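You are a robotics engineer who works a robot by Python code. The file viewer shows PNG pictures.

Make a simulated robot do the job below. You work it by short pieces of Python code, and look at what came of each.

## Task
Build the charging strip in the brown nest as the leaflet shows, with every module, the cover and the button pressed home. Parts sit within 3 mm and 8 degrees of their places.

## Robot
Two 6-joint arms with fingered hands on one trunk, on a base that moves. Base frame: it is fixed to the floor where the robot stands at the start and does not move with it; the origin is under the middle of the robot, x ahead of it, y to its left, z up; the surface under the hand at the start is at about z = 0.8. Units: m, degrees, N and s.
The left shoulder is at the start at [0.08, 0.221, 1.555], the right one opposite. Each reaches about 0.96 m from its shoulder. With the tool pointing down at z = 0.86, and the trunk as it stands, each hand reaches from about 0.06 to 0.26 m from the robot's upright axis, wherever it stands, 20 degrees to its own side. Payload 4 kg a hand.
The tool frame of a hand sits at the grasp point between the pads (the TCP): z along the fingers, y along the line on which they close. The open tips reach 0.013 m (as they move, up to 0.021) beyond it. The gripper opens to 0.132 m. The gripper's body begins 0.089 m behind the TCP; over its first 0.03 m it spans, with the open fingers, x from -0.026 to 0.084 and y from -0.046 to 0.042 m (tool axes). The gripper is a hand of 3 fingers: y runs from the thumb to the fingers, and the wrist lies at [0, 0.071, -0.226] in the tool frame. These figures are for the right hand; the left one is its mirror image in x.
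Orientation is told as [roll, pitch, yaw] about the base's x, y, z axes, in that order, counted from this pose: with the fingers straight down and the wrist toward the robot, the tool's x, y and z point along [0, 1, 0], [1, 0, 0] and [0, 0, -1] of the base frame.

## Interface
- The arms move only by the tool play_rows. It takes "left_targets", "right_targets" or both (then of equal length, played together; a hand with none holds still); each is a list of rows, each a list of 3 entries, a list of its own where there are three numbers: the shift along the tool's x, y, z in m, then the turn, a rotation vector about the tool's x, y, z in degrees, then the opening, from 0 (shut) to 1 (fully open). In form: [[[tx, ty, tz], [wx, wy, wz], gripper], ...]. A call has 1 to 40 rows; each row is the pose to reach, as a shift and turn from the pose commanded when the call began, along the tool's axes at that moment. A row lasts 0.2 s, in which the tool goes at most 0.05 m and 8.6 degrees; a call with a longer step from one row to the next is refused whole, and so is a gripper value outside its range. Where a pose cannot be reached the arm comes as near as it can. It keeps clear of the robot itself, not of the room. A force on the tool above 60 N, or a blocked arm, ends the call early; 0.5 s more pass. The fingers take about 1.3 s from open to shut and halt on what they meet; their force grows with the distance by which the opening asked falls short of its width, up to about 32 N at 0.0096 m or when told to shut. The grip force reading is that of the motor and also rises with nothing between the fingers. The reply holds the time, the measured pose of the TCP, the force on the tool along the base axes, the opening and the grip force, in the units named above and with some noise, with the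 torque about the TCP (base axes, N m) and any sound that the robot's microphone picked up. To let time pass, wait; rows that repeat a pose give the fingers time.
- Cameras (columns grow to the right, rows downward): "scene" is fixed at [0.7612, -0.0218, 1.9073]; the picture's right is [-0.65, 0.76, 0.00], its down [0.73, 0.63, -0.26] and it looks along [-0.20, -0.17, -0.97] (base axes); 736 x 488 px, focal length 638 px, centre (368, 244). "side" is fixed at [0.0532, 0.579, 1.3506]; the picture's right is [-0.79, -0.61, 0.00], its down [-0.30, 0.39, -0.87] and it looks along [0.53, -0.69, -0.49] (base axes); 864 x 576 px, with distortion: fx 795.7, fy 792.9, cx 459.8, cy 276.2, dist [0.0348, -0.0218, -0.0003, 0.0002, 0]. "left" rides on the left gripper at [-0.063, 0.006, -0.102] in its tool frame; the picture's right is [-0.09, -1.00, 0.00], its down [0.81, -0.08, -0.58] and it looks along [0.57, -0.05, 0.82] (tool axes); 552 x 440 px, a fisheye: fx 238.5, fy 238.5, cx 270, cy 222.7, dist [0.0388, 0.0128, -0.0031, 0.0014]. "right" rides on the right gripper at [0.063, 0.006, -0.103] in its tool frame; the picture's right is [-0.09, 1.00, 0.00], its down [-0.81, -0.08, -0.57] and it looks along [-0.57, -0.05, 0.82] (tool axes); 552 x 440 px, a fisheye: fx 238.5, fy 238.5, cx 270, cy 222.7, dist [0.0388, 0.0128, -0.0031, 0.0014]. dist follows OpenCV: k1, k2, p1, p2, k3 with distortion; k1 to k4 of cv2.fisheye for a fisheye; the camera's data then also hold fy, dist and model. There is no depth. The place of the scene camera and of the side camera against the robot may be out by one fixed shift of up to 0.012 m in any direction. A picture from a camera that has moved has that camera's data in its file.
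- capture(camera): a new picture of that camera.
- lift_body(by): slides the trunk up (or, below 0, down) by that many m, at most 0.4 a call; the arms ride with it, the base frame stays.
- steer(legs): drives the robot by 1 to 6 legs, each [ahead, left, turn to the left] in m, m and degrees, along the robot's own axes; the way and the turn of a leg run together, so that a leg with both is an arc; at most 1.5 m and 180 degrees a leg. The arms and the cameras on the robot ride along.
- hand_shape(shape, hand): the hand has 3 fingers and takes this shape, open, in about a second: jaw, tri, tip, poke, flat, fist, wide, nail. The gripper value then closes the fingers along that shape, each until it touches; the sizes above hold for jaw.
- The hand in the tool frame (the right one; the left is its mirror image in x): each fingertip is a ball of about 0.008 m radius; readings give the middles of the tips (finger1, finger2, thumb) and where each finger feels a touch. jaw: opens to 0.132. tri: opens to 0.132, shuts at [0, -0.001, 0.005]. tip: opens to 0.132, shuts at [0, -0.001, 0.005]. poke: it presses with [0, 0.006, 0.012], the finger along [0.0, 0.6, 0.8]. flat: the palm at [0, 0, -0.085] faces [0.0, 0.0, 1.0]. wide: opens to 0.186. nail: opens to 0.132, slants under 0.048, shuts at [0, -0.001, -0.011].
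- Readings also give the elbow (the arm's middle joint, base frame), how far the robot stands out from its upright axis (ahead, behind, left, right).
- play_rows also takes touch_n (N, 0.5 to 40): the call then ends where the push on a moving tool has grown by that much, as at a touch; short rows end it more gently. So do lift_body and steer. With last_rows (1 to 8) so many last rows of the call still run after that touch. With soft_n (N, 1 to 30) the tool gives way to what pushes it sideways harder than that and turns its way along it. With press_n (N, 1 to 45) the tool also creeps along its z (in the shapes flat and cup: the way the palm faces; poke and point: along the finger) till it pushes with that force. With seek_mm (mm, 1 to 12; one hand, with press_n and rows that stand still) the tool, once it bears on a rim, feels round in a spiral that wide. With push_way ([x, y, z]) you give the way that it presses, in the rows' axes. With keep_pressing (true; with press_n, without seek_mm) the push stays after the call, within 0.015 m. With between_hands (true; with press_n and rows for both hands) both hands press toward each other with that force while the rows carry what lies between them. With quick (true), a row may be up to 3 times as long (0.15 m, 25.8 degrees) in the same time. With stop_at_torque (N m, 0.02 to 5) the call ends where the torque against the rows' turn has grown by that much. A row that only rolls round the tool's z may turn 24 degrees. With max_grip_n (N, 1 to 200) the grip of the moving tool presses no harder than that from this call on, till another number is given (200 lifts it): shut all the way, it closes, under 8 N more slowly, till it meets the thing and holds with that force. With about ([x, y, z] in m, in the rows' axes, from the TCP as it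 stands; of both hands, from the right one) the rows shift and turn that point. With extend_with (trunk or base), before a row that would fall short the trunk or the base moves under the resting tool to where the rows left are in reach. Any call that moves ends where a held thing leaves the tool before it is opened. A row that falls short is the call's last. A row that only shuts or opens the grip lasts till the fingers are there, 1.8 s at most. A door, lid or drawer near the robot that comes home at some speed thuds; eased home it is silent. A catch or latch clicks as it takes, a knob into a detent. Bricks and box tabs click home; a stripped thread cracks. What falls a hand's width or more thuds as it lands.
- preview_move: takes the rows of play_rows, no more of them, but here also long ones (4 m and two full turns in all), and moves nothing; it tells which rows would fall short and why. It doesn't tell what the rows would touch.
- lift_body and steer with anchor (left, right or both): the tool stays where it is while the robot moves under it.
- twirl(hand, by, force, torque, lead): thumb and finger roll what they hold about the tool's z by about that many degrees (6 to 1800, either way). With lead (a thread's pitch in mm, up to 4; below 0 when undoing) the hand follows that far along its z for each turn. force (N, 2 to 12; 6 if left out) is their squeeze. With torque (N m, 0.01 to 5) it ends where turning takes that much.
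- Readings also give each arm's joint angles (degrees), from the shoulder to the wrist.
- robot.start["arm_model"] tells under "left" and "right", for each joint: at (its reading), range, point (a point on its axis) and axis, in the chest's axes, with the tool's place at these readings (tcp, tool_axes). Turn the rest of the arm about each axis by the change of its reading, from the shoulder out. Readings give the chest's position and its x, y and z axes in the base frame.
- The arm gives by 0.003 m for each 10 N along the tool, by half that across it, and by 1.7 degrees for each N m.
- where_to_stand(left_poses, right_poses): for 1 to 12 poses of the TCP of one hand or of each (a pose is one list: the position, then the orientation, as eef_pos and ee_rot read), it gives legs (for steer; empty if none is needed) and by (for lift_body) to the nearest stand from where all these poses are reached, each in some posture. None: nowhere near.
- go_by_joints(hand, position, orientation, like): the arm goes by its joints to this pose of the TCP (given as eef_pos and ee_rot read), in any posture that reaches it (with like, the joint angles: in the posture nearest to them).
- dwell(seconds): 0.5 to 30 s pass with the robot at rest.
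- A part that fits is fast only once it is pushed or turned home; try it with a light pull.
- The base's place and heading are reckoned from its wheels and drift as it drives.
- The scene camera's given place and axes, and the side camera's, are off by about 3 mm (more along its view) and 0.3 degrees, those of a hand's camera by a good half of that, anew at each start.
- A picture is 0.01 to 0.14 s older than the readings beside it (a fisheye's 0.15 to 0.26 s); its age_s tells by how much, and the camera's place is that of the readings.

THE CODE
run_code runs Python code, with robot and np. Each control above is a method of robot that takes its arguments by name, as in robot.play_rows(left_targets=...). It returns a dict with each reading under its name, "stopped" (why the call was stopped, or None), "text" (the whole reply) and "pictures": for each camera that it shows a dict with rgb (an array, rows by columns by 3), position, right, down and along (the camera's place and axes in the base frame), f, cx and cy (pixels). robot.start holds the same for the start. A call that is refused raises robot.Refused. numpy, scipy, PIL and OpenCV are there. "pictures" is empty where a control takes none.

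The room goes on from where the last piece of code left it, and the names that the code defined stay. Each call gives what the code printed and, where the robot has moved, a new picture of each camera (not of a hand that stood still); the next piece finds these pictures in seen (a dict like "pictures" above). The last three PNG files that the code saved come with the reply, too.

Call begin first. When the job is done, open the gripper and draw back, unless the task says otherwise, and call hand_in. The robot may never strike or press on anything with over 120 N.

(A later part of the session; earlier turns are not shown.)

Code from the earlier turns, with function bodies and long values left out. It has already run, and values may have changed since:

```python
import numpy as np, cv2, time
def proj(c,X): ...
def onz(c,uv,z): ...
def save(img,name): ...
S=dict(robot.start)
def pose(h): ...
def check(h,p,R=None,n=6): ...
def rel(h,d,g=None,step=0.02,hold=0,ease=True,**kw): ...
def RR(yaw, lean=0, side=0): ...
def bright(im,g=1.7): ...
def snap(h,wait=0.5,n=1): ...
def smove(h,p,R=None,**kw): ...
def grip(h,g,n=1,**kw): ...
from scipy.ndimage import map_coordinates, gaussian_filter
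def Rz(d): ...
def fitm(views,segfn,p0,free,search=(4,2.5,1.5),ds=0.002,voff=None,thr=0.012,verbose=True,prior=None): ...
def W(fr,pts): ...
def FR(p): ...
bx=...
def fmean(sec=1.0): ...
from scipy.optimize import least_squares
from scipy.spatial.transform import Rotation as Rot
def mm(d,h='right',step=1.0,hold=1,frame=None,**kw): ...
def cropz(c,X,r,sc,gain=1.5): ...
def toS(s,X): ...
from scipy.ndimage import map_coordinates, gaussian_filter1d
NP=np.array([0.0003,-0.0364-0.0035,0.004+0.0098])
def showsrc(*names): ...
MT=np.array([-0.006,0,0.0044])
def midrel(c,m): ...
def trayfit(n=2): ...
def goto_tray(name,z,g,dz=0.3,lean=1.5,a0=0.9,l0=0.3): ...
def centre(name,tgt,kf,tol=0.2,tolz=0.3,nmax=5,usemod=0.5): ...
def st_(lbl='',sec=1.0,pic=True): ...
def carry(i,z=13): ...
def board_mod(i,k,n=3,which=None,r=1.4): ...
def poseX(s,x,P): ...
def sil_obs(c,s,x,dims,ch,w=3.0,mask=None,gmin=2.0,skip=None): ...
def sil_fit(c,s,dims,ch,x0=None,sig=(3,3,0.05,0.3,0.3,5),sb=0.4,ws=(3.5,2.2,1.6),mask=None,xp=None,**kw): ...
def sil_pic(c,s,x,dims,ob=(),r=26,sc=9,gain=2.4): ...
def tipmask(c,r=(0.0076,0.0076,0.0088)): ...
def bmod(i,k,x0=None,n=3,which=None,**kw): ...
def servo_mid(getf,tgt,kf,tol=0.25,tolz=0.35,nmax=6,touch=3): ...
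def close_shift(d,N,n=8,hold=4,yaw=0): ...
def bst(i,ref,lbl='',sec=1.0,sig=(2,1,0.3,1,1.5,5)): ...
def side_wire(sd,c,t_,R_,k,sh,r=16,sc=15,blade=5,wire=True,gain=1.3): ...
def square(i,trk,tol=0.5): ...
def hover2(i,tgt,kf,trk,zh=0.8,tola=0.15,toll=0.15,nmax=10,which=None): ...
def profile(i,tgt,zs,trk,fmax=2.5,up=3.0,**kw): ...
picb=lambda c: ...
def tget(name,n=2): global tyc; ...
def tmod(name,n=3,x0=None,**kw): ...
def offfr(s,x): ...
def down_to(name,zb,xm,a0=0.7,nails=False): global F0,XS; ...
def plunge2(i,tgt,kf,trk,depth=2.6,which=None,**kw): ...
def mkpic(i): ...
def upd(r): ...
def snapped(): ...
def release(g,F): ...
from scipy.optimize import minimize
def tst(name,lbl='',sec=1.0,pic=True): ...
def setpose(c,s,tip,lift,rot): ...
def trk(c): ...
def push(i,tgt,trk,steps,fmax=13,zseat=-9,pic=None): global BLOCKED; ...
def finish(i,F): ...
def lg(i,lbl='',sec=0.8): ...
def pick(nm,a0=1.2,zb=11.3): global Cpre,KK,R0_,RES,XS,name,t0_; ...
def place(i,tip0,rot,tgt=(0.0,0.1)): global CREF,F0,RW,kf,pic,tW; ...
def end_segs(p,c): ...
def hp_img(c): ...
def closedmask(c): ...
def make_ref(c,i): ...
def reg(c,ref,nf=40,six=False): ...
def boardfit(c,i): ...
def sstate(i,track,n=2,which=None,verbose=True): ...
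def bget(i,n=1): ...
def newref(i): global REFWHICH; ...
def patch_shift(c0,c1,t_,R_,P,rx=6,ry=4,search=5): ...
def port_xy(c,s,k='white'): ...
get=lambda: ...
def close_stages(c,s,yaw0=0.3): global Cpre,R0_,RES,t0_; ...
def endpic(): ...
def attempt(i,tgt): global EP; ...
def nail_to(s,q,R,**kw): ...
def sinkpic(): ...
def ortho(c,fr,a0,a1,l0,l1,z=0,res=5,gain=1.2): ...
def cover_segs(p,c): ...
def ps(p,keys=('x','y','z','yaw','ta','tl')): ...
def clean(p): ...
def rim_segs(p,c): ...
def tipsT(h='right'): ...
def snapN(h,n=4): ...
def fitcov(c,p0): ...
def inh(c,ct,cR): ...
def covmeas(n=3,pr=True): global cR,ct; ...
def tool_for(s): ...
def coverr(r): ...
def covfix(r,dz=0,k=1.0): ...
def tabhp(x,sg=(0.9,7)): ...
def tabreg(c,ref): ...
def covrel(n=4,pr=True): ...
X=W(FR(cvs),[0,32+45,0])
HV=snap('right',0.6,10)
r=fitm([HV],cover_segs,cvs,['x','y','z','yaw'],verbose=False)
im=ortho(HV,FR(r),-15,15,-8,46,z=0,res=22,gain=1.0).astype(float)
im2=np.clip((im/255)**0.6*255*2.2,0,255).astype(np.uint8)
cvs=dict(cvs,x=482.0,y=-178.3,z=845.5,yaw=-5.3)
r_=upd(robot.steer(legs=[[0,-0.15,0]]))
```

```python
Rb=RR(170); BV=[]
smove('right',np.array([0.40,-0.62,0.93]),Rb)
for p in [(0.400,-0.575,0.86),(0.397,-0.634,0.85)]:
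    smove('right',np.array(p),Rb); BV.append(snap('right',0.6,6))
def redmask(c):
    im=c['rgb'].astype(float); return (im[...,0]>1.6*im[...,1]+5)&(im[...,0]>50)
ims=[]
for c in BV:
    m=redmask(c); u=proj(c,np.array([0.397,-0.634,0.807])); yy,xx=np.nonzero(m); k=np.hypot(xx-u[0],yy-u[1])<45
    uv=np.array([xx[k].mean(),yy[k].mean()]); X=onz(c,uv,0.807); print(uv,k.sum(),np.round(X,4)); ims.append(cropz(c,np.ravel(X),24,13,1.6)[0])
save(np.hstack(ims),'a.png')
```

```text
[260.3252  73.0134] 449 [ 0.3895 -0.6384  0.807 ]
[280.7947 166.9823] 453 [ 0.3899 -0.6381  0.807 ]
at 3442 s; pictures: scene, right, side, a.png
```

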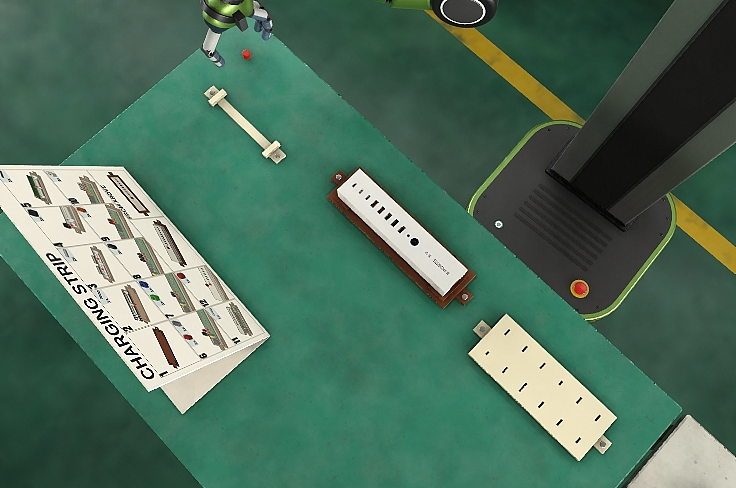

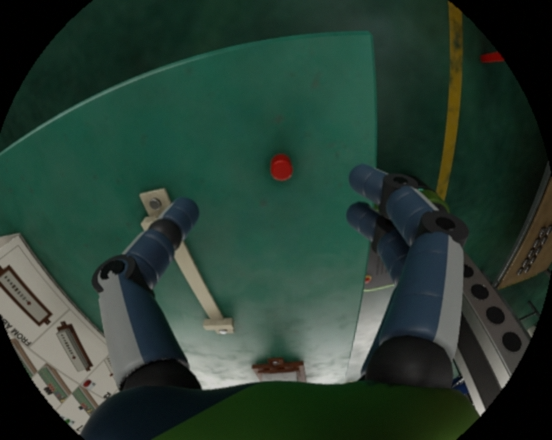

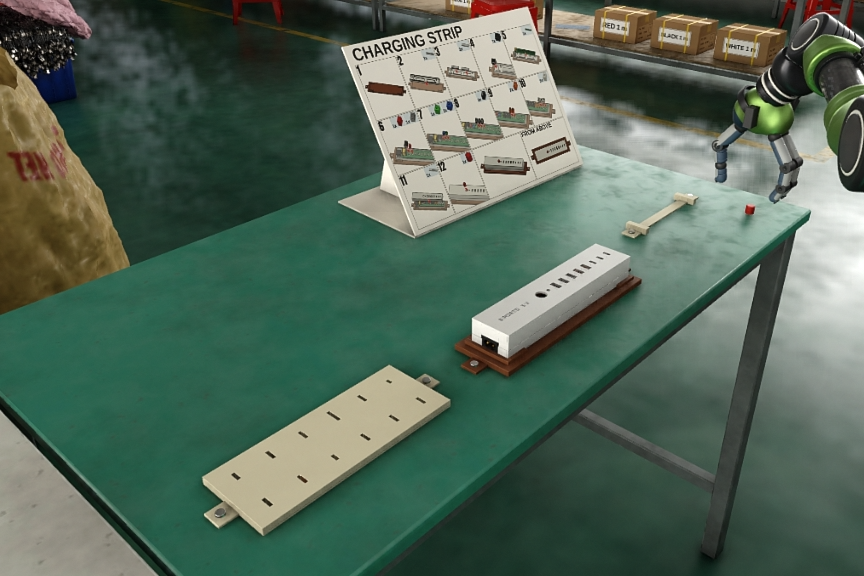

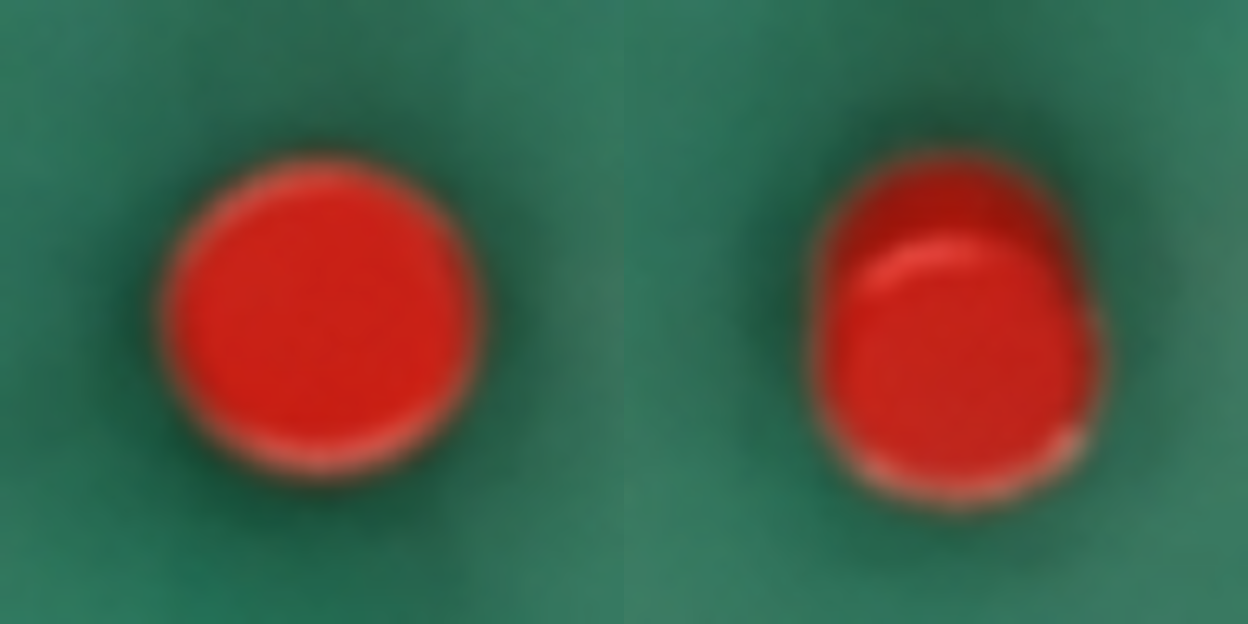

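```python
for p in [(0.385,-0.675,0.83),(0.390,-0.638,0.828)]:
    smove('right',np.array(p),Rb); BV.append(snap('right',0.6,6))
def red_contour(c,X,rad=26,mask=None):
    u=proj(c,np.array(X)); im=c['rgb'].astype(float); ch=im[...,0]-im[...,1]
    pts=[]
    for th in np.linspace(0,2*np.pi,72,endpoint=False):
        d=np.array([np.cos(th),np.sin(th)]); t=np.arange(0,rad,0.1); Q=u+t[:,None]*d; v=map_coordinates(ch,[Q[:,1],Q[:,0]],order=1)
        k=np.nonzero(v<12)[0]
        if len(k)==0 or k[0]<30 or k[0]+25>=len(v): continue
        k=k[0]; vi=v[k-24:k-16].mean(); vo=v[k+14:k+22].mean(); mid=(vi+vo)/2; j=k-24+np.nonzero(v[k-24:k+22]<mid)[0][0]
        q=Q[j]
        if mask is not None and mask[int(round(q[1])),int(round(q[0]))]: continue
        pts.append(q)
    return np.array(pts)
TH=np.linspace(0,2*np.pi,48,endpoint=False)
def cylP(r,h,ch=0.7):
    return np.vstack([np.c_[rr*np.cos(TH),rr*np.sin(TH),np.full(48,z)] for rr,z in ((r,0),(r,h-ch),(r-ch,h))])
AN=np.linspace(0,2*np.pi,180,endpoint=False); DN=np.c_[np.cos(AN),np.sin(AN)]
def hull_dist(uv,pts):
    hs=(uv@DN.T).max(0); return (pts@DN.T-hs).max(1)
CT_=[red_contour(c,[0.3897,-0.6383,0.807]) for c in BV]
def res(x):
    o=[]
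    for i,(c,pts) in enumerate(zip(BV,CT_)):
        X=(cylP(x[3],x[4])+x[:3]+x[5+3*i:8+3*i])/1000; o.append(hull_dist(proj(c,X),pts)/0.2)
    return np.r_[np.concatenate(o),x[5:]/0.6]
sol=least_squares(res,np.r_[389.7,-638.3,801,6.5,12,np.zeros(12)],loss='soft_l1'); print(np.round(sol.x,2),np.sqrt(np.mean(sol.fun**2))*0.2)
ims=[]
for i,c in enumerate(BV):
    x=sol.x; im,x0,y0=cropz(c,np.r_[x[:2],x[2]+6]/1000,24,8,1.6)
    for u in (proj(c,(cylP(x[3],x[4])+x[:3]+x[5+3*i:8+3*i])/1000)-[x0,y0]+0.5)*8: cv2.circle(im,(int(u[0]),int(u[1])),1,(255,255,0),-1)
    ims.append(im)
save(np.hstack(ims),'a.png'); save(np.hstack([cropz(c,np.r_[x[:2],x[2]+6]/1000,24,13,2.0)[0] for c in BV[2:]]),'b.png')
```

```text
[ 389.9  -638.31  801.16    7.01   13.49   -0.79    0.09    3.95   -0.1    -0.39    0.5     0.46    1.18   -1.43    0.22   -0.35   -0.6 ] 0.13824207721078796
at 3446 s; pictures: scene, right, side, a.png, b.png
```

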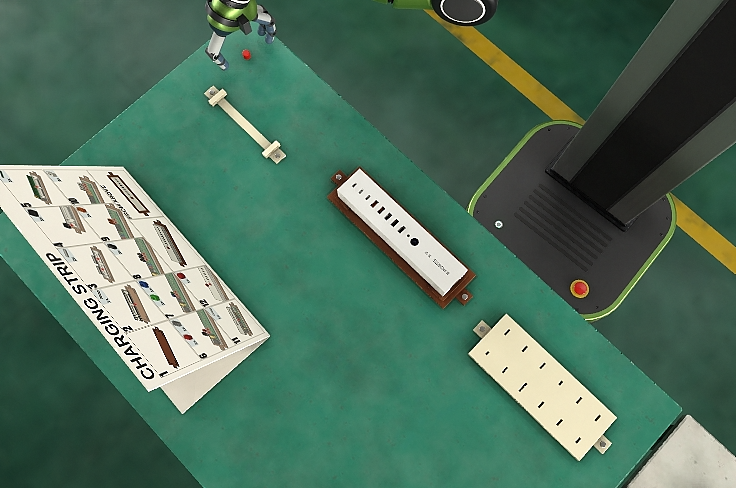

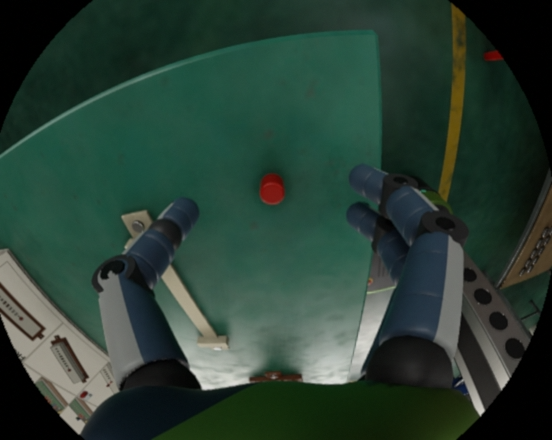

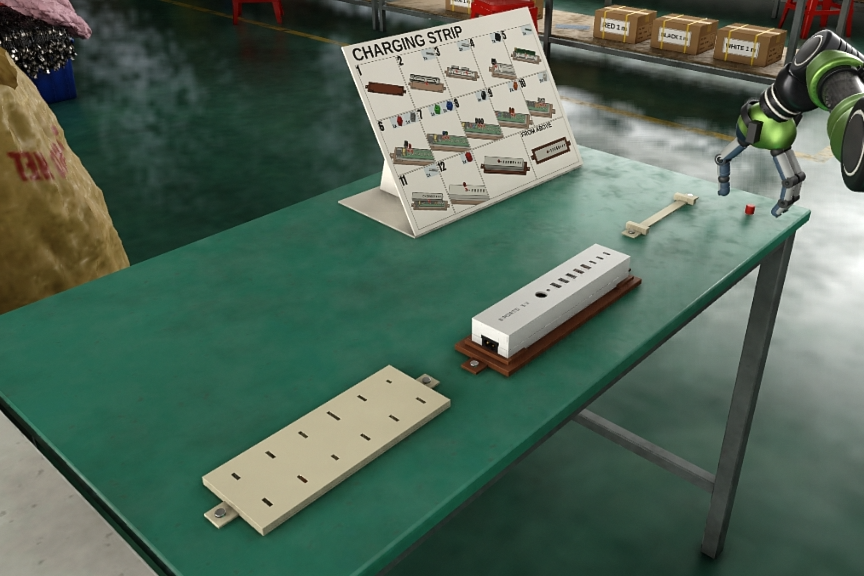

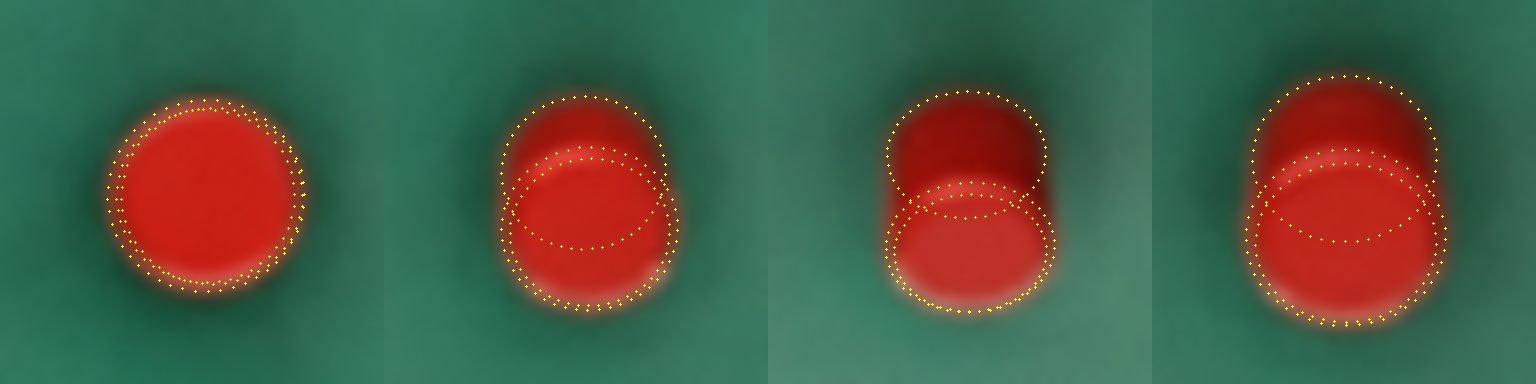

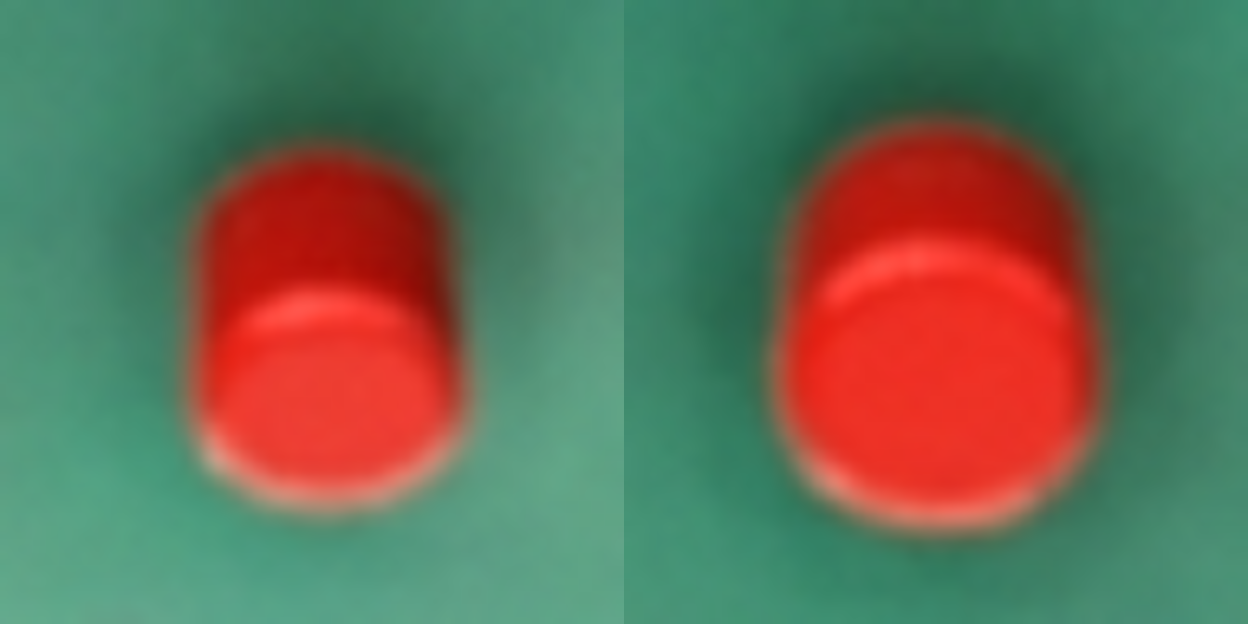

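```python
BR,BH=7.0,13.5
Rs=Rz(-10); Rg=Rot.from_rotvec(np.radians(3.8)*Rs[:,1]).as_matrix()@RR(170)
BT=np.array([0,0.003,0.0045])   # grip centre in the tool frame
btn=dict(x=389.9,y=-638.3,z=801.2,yaw=-10,ta=0,tl=0)
mm([0,0,10],step=4)
grip('right',0.13); T_=[]
smove('right',W(FR(btn),[0,0,28])-Rg@BT,Rg)
for i in range(4):
    mm([0,0,0.3*(-1)**i]); T_.append(S['right_fingertips'])
print(S['right_opening'],np.round(np.mean(T_,0)*1000,1).tolist())
def fitbtn(c,s,sig=(3,3,0.05,0.05,0.05),x0=None,xp=None,mask=True,rad=26):
    x=np.zeros(5) if x0 is None else np.array(x0,float); xp=x.copy() if xp is None else np.array(xp,float)
    def pts3(x):
        Rm=Rot.from_euler('xy',x[3:5],degrees=True).as_matrix(); return W(FR(s),cylP(BR,BH)@Rm.T+x[:3])
    m=tipmask(c,r=(0.0086,0.0086,0.0092)) if mask else None
    pts=red_contour(c,pts3(x).mean(0),rad,m)
    f=lambda x:np.r_[hull_dist(proj(c,pts3(x)),pts)/0.25,(x-xp)/np.array(sig)]
    so=least_squares(f,x,loss='soft_l1'); c['bpts']=pts; c['b3']=pts3(so.x); c['bm']=m
    return so.x,len(pts),float(np.sqrt(np.mean(so.fun[:len(pts)]**2))*0.25)
def btnpic(c,r=34,sc=10,gain=2.0):
    im,x0,y0=cropz(c,c['b3'].mean(0),r,sc,gain)
    for u in (proj(c,c['b3'])-[x0,y0]+0.5)*sc: cv2.circle(im,(int(u[0]),int(u[1])),1,(255,255,0),-1)
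    for u in (c['bpts']-[x0,y0]+0.5)*sc: cv2.circle(im,(int(u[0]),int(u[1])),2,(0,255,255),-1)
    return im
c=snap('right',0.5,4); x,n,e_=fitbtn(c,btn); print(np.round(x,2),n,round(e_,2),'grip centre rel button',np.round(toS(btn,c['tp']+c['tR']@BT)-x[:3],2))
save(btnpic(c,45,9),'a.png')
```

```text
0.0178 [[12.0, 16.2, 5.3], [-11.6, 15.4, 5.3], [-0.1, -17.9, 3.6]]
[-0.09  0.9   0.01 -0.01  0.  ] 55 0.11 grip centre rel button [ 1.54 -0.26 27.31]
at 3452 s; pictures: scene, right, side, a.png
```

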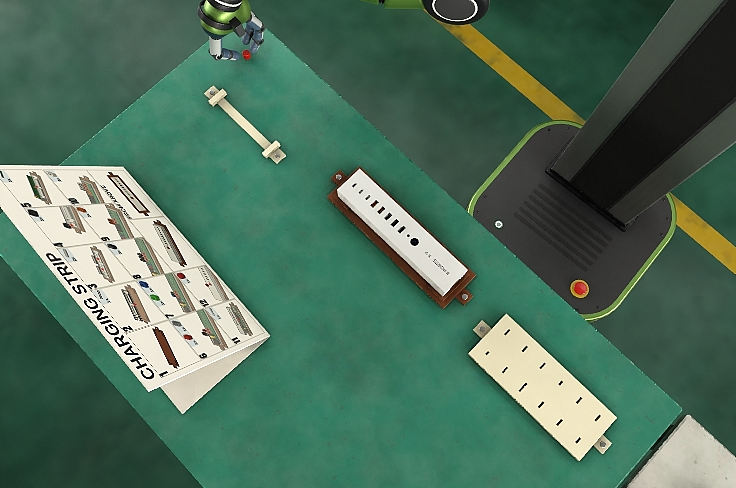

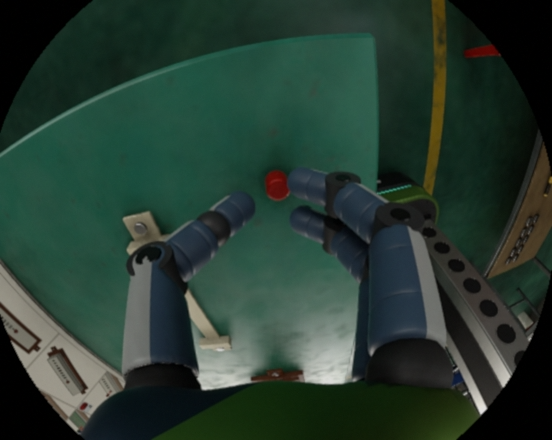

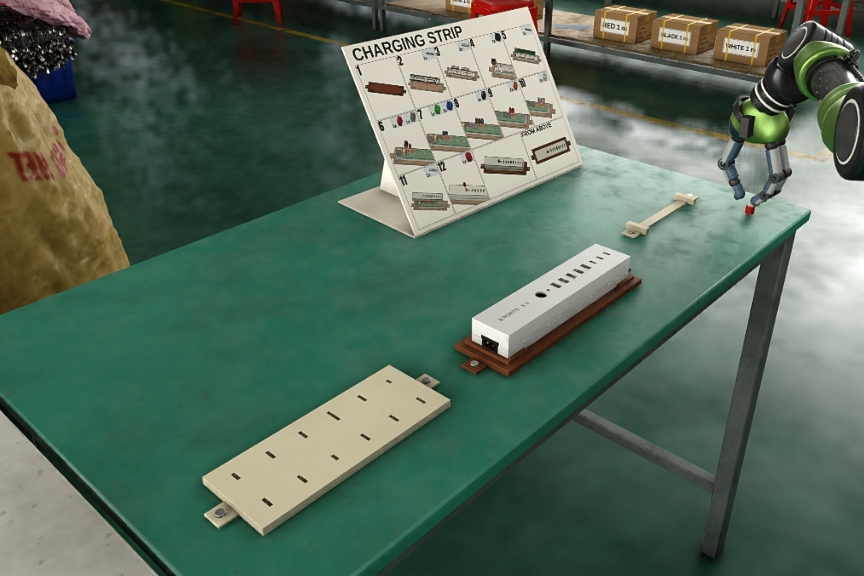

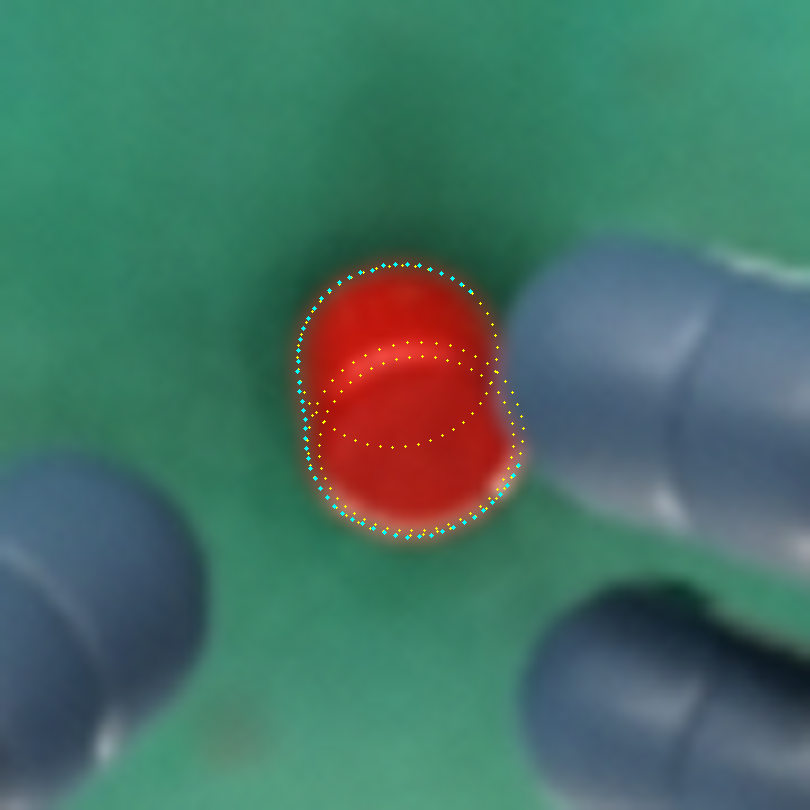

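```python
BT=np.array([0.0002,0.0024,0.0045]); F0=fmean()
def brel(n=3,pr=True,**kw):
    global bx
    c=snap('right',0.5,n); bx,n_,e_=fitbtn(c,btn,x0=bx,xp=np.r_[bx[:2],0,0,0],**kw); q=toS(btn,c['tp']+c['tR']@BT)-bx[:3]
    if pr: print('btn',np.round(bx,2),n_,round(e_,2),'grip rel',np.round(q,2),'F',np.round(Rs.T@(fmean(0.6)-F0),1),S.get('right_touch'),S['right_opening'])
    return c,q
bx=x; q=toS(btn,c['tp']+c['tR']@BT)-x[:3]
mm([-q[0],-q[1],-8],step=2,touch_n=2); c,q=brel()
mm([-0.8*q[0],-0.8*q[1],13-q[2]],step=1,touch_n=1.5); c,q=brel()
for i in range(7):
    mm([0,0,-0.7],step=0.35); c,q=brel(2)
    if (Rs.T@(fmean(0.6)-F0))[2]>1.0: break
save(btnpic(c,45,9),'a.png')
```

```text
btn [ 0.54  0.81 -0.02  0.   -0.  ] 72 0.22 grip rel [-0.57 -0.12 19.1 ] F [-0.1  0.5  0.6] None 0.0178
btn [-0.6  -0.92 -0.03  0.01  0.02] 72 0.18 grip rel [-0.1  -0.34 12.71] F [0.6 0.4 0.1] None 0.0178
btn [ 0.17 -0.21  0.   -0.    0.02] 67 0.19 grip rel [-0.01  0.43 11.88] F [ 0.2  0.2 -0. ] None 0.0178
btn [ 0.14  0.37  0.02 -0.01  0.01] 72 0.19 grip rel [-0.48 -0.25 12.07] F [-0.  -0.   0.1] None 0.0178
btn [ 1.37 -0.7  -0.01 -0.01  0.02] 58 0.23 grip rel [ 0.44  0.18 10.69] F [-0.3  0.7  0.2] None 0.0178
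btn [ 1.4  -0.68  0.   -0.    0.02] 62 0.15 grip rel [ 0.12  0.11 10.48] F [ 0.7 -0.1  0.9] [None, None, [0.0006, -0.019, 0.0147]] 0.0178
at 3468 s; pictures: scene, right, side, a.png
```

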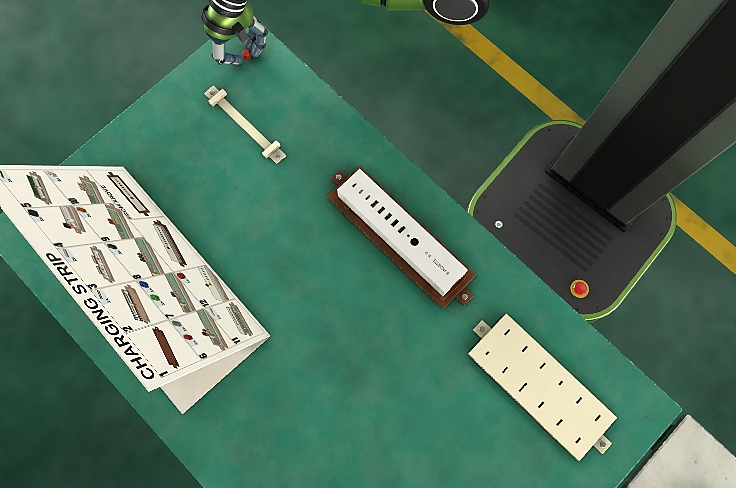

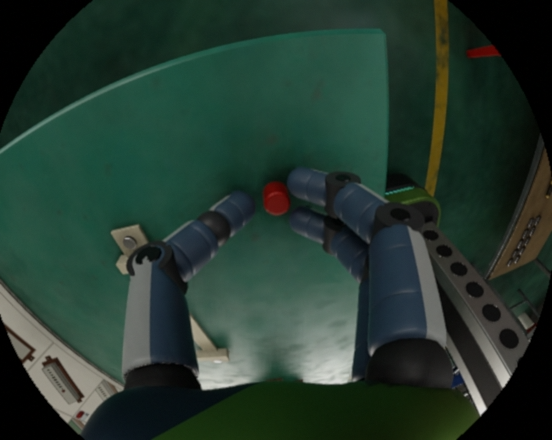

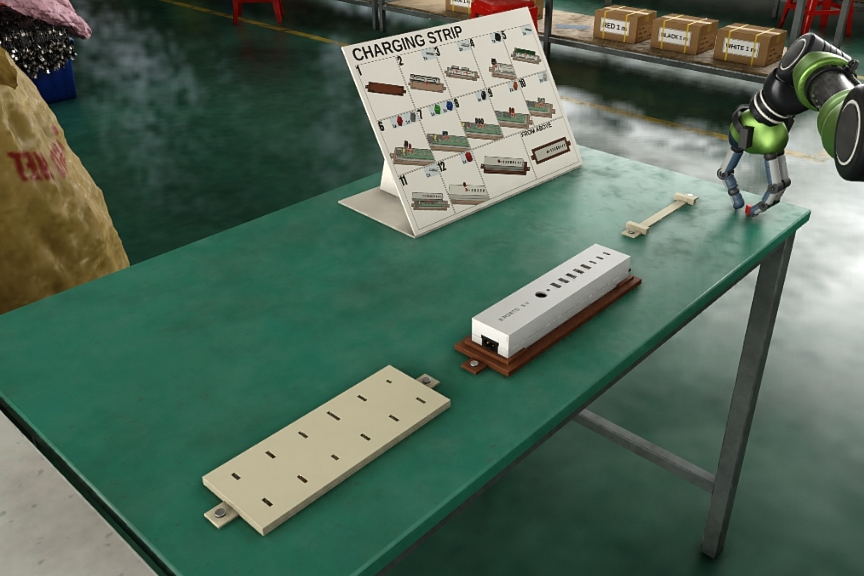

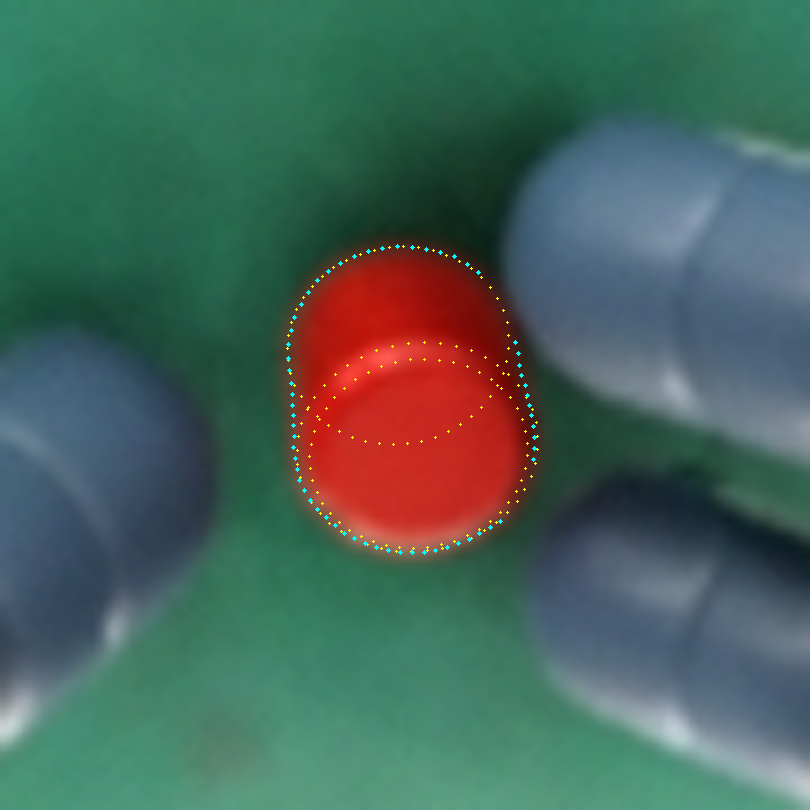

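```python
mm([0,0,1.4],step=0.35); c,q=brel(3); 
grip('right',0.075,n=2,max_grip_n=3); c,q=brel(3); print(np.round(np.array(S['right_fingertips'])*1000,1).tolist()); CB0=c
im0=btnpic(c,34,10)
save(im0,'a.png')
```

```text
btn [ 1.44 -0.61 -0.01  0.    0.02] 65 0.14 grip rel [ 0.25  0.19 10.89] F [0.1 0.1 0.1] None 0.0194
btn [ 1.94 -0.37 -0.02  0.   -0.  ] 47 0.83 grip rel [-0.23 -0.15 10.9 ] F [0.4 0.  0. ] None 0.0115
[[11.8, 12.7, 4.4], [-11.8, 12.4, 4.8], [-0.4, -14.3, 3.4]]
at 3474 s; pictures: scene, right, side, a.png
```

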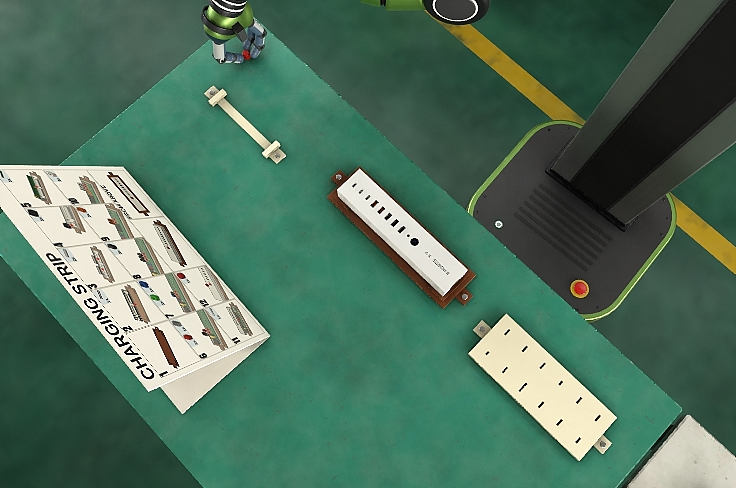

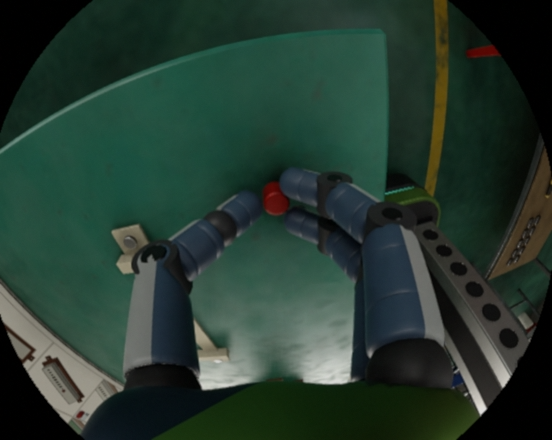

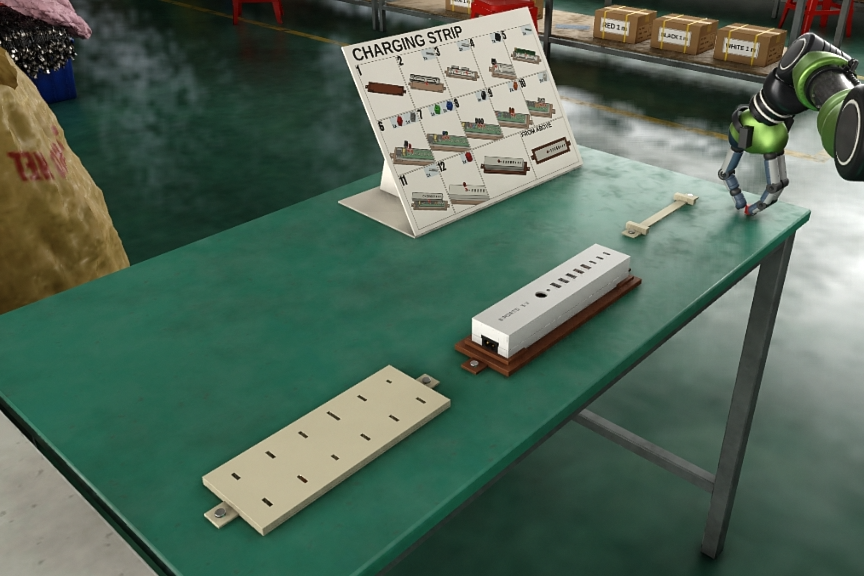

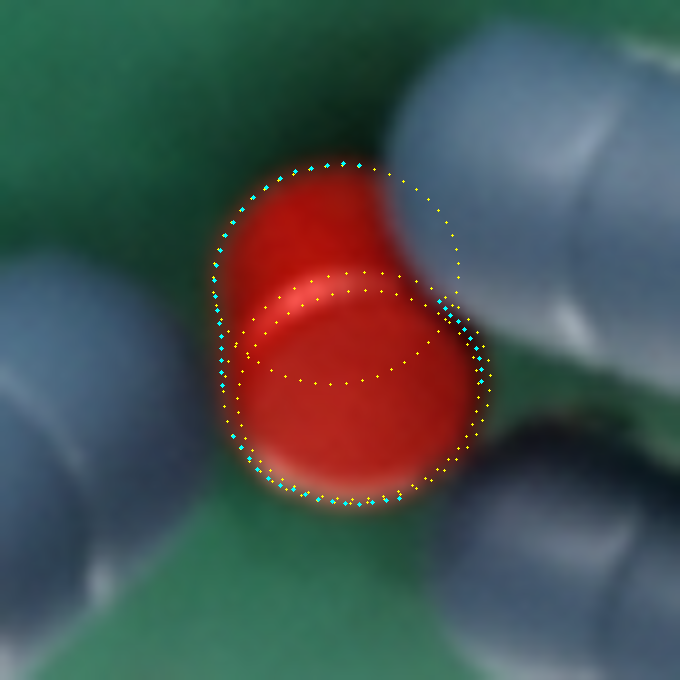

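```python
def tabreg2(c,ref,s,zt,ar,lr):
    A,L=np.meshgrid(np.arange(*ar,0.7),np.arange(*lr,0.7)); P=np.c_[A.ravel(),L.ravel(),np.full(A.size,zt)]
    ok=np.ones(len(P),bool)
    for x in (c,ref):
        uv=proj(x,W(FR(s),P)); ok&=(uv[:,1]>10)&(np.hypot(uv[:,0]-270,uv[:,1]-222.7)<262)&(map_coordinates(tabhp(x)[1].astype(float),[uv[:,1],uv[:,0]],order=1)>0.99)
    P=P[ok]; h0,h1=tabhp(ref)[0],tabhp(c)[0]
    def smp(h,x,d):
        uv=proj(x,W(FR(s),P@Rz(d[3]).T+d[:3])); return map_coordinates(h,[uv[:,1],uv[:,0]],order=1)
    T=smp(h0,ref,np.zeros(4))
    sc=lambda d:(lambda V:(V*T).sum()/np.sqrt((V*V).sum()*(T*T).sum()))(smp(h1,c,d))
    b=max((sc(np.array([a,l,0,0.])),a,l) for a in np.arange(-2,2.1,1) for l in np.arange(-2,2.1,1))
    d0=np.array([b[1],b[2],0,0.]); o=minimize(lambda d:-sc(d),d0,method='Nelder-Mead',options=dict(xatol=0.01,fatol=1e-6,initial_simplex=np.vstack([d0,d0+np.diag([.4,.4,.6,.2])])))
    return np.round(np.r_[o.x,-o.fun,len(P)],2)
def truerel(c):
    t=tabreg2(c,CB0,btn,0,(-35,90),(-70,-15)); d=toS(btn,c['tp']+c['tR']@BT)-toS(btn,CB0['tp']+CB0['tR']@BT)-t[:3]; return np.round(d,2),t[4]
mm([0,0,0.8],step=0.3); c,q=brel(4); print(truerel(c))
```

```text
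btn [-0.3   0.79 -0.   -0.    0.01] 45 0.46 grip rel [-0.68 -0.47 12.49] F [0.2 0.2 0. ] None 0.0115
(array([-0.6 , -0.09,  0.76]), np.float64(0.79))
at 3476 s; pictures: scene, side
```

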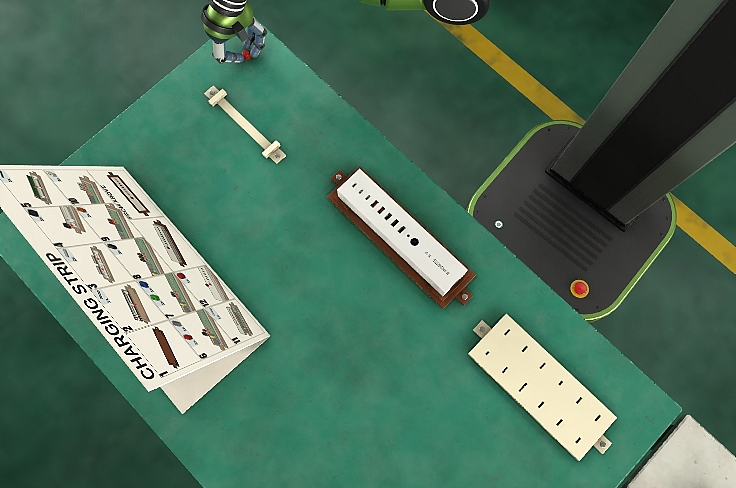

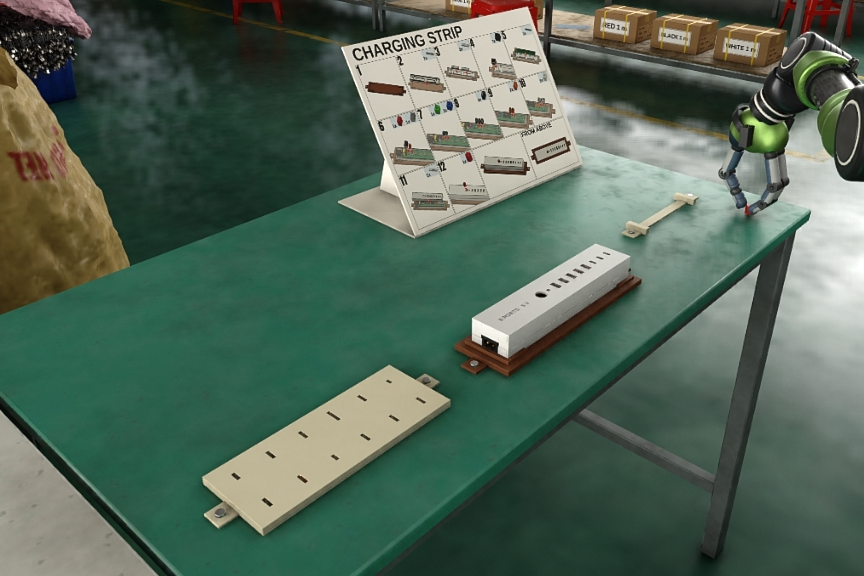

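```python
CB1=c
grip('right',0.0,n=4,max_grip_n=3); c=snap('right',0.6,5); print(S['right_opening'],S['right_grasp_force'],S.get('right_touch'),np.round(np.array(S['right_fingertips'])*1000,1).tolist(),np.round(Rs.T@(fmean()-F0),2))
CB2=c
def crop2(c,u=(276,198),r=32,sc=11,g=2.2): return cv2.resize(bright(c['rgb'][u[1]-r:u[1]+r,u[0]-r:u[0]+r],g),None,fx=sc,fy=sc,interpolation=cv2.INTER_CUBIC)
save(np.hstack([crop2(CB1),crop2(CB2)]),'a.png')
```

```text
0.0047 2.4 None [[11.7, 9.1, 5.2], [-12.2, 10.6, 5.2], [0.0, -11.5, 4.2]] [ 0.55 -0.06  0.07]
at 3479 s; pictures: scene, right, side, a.png
```

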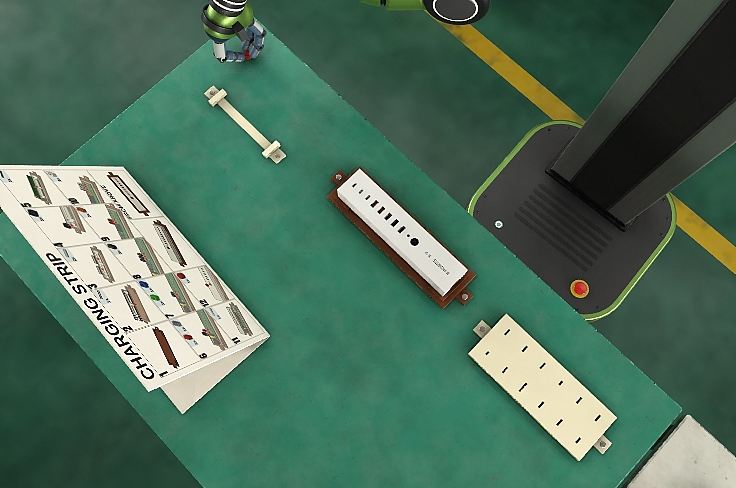

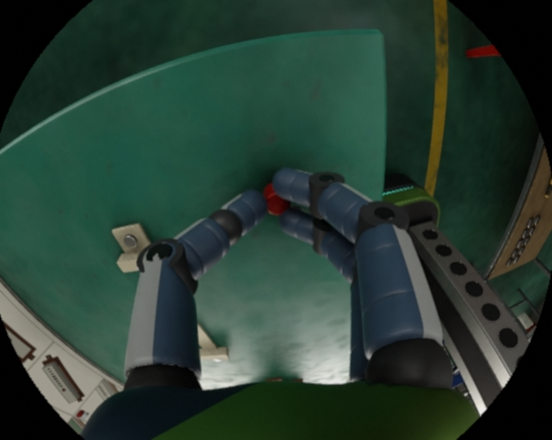

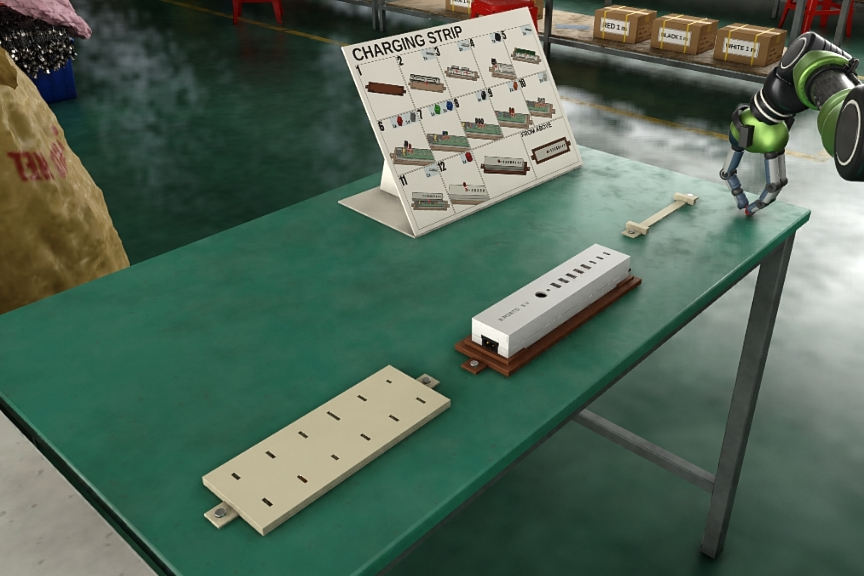

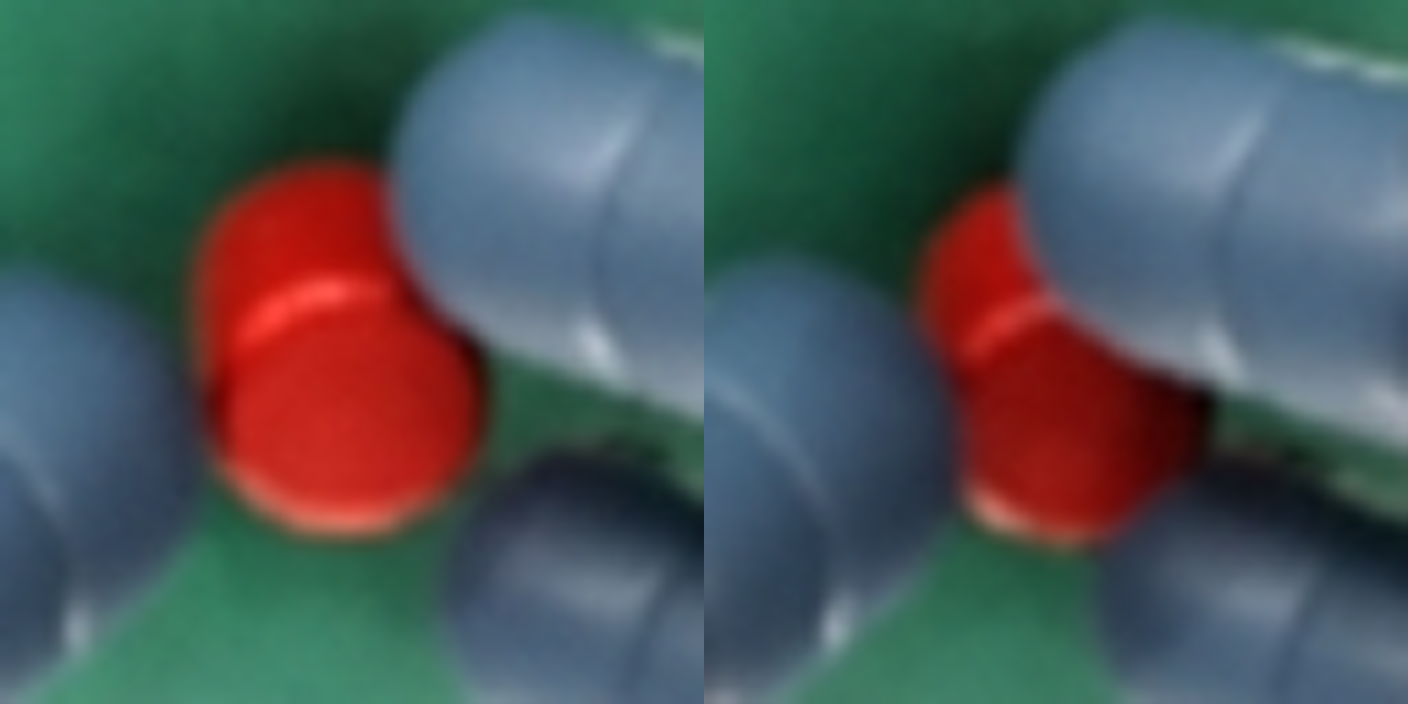

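```python
from scipy.ndimage import binary_dilation
def colmask(c,it=2):
    im=gaussian_filter(c['rgb'].astype(float),(0.6,0.6,0)); m=(im[...,2]>im[...,1]+1.5)&(im[...,2]>im[...,0]-3)&(im[...,2]>14)
    return binary_dilation(m,iterations=it)
def fitbtn(c,s,sig=(3,3,0.05,0.05,0.05),x0=None,xp=None,rad=26):
    x=np.zeros(5) if x0 is None else np.array(x0,float); xp=x.copy() if xp is None else np.array(xp,float)
    def pts3(x):
        Rm=Rot.from_euler('xy',x[3:5],degrees=True).as_matrix(); return W(FR(s),(cylP(BR,BH)-[0,0,BH-2])@Rm.T+[0,0,BH-2]+x[:3])
    m=colmask(c,2); pts=red_contour(c,pts3(x).mean(0),rad,m)
    pts=pts[np.abs(hull_dist(proj(c,pts3(x)),pts))<3.0]
    f=lambda x:np.r_[hull_dist(proj(c,pts3(x)),pts)/0.25,(x-xp)/np.array(sig)]
    so=least_squares(f,x,loss='cauchy'); c['bpts']=pts; c['b3']=pts3(so.x); c['bm']=m
    return so.x,len(pts),float(np.median(np.abs(so.fun[:len(pts)]))*0.25)
x1,n,e_=fitbtn(CB1,btn,x0=bx,xp=np.r_[bx[:2],0,0,0]); print('before',np.round(x1,2),n,round(e_,2))
x2,n,e_=fitbtn(CB2,btn,sig=(3,3,0.3,5,5),x0=x1+[-0.9,0.6,0,0,0]); print('closed',np.round(x2,2),n,round(e_,2))
mm([0,0,6],step=0.8); CB3=snap('right',0.6,5); print(S['right_opening'],S['right_grasp_force'],S.get('right_touch'))
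save(np.hstack([btnpic(CB1,26,13,2.2),btnpic(CB2,26,13,2.2)]),'a.png'); save(np.hstack([crop2(CB2),crop2(CB3)]),'b.png')
```

```text
before [-0.35  0.74 -0.   -0.    0.01] 49 0.14
closed [-0.58  1.33 -0.03  1.27  4.24] 21 0.08
0.0061 3.3 None
at 3481 s; pictures: scene, right, side, a.png, b.png
```

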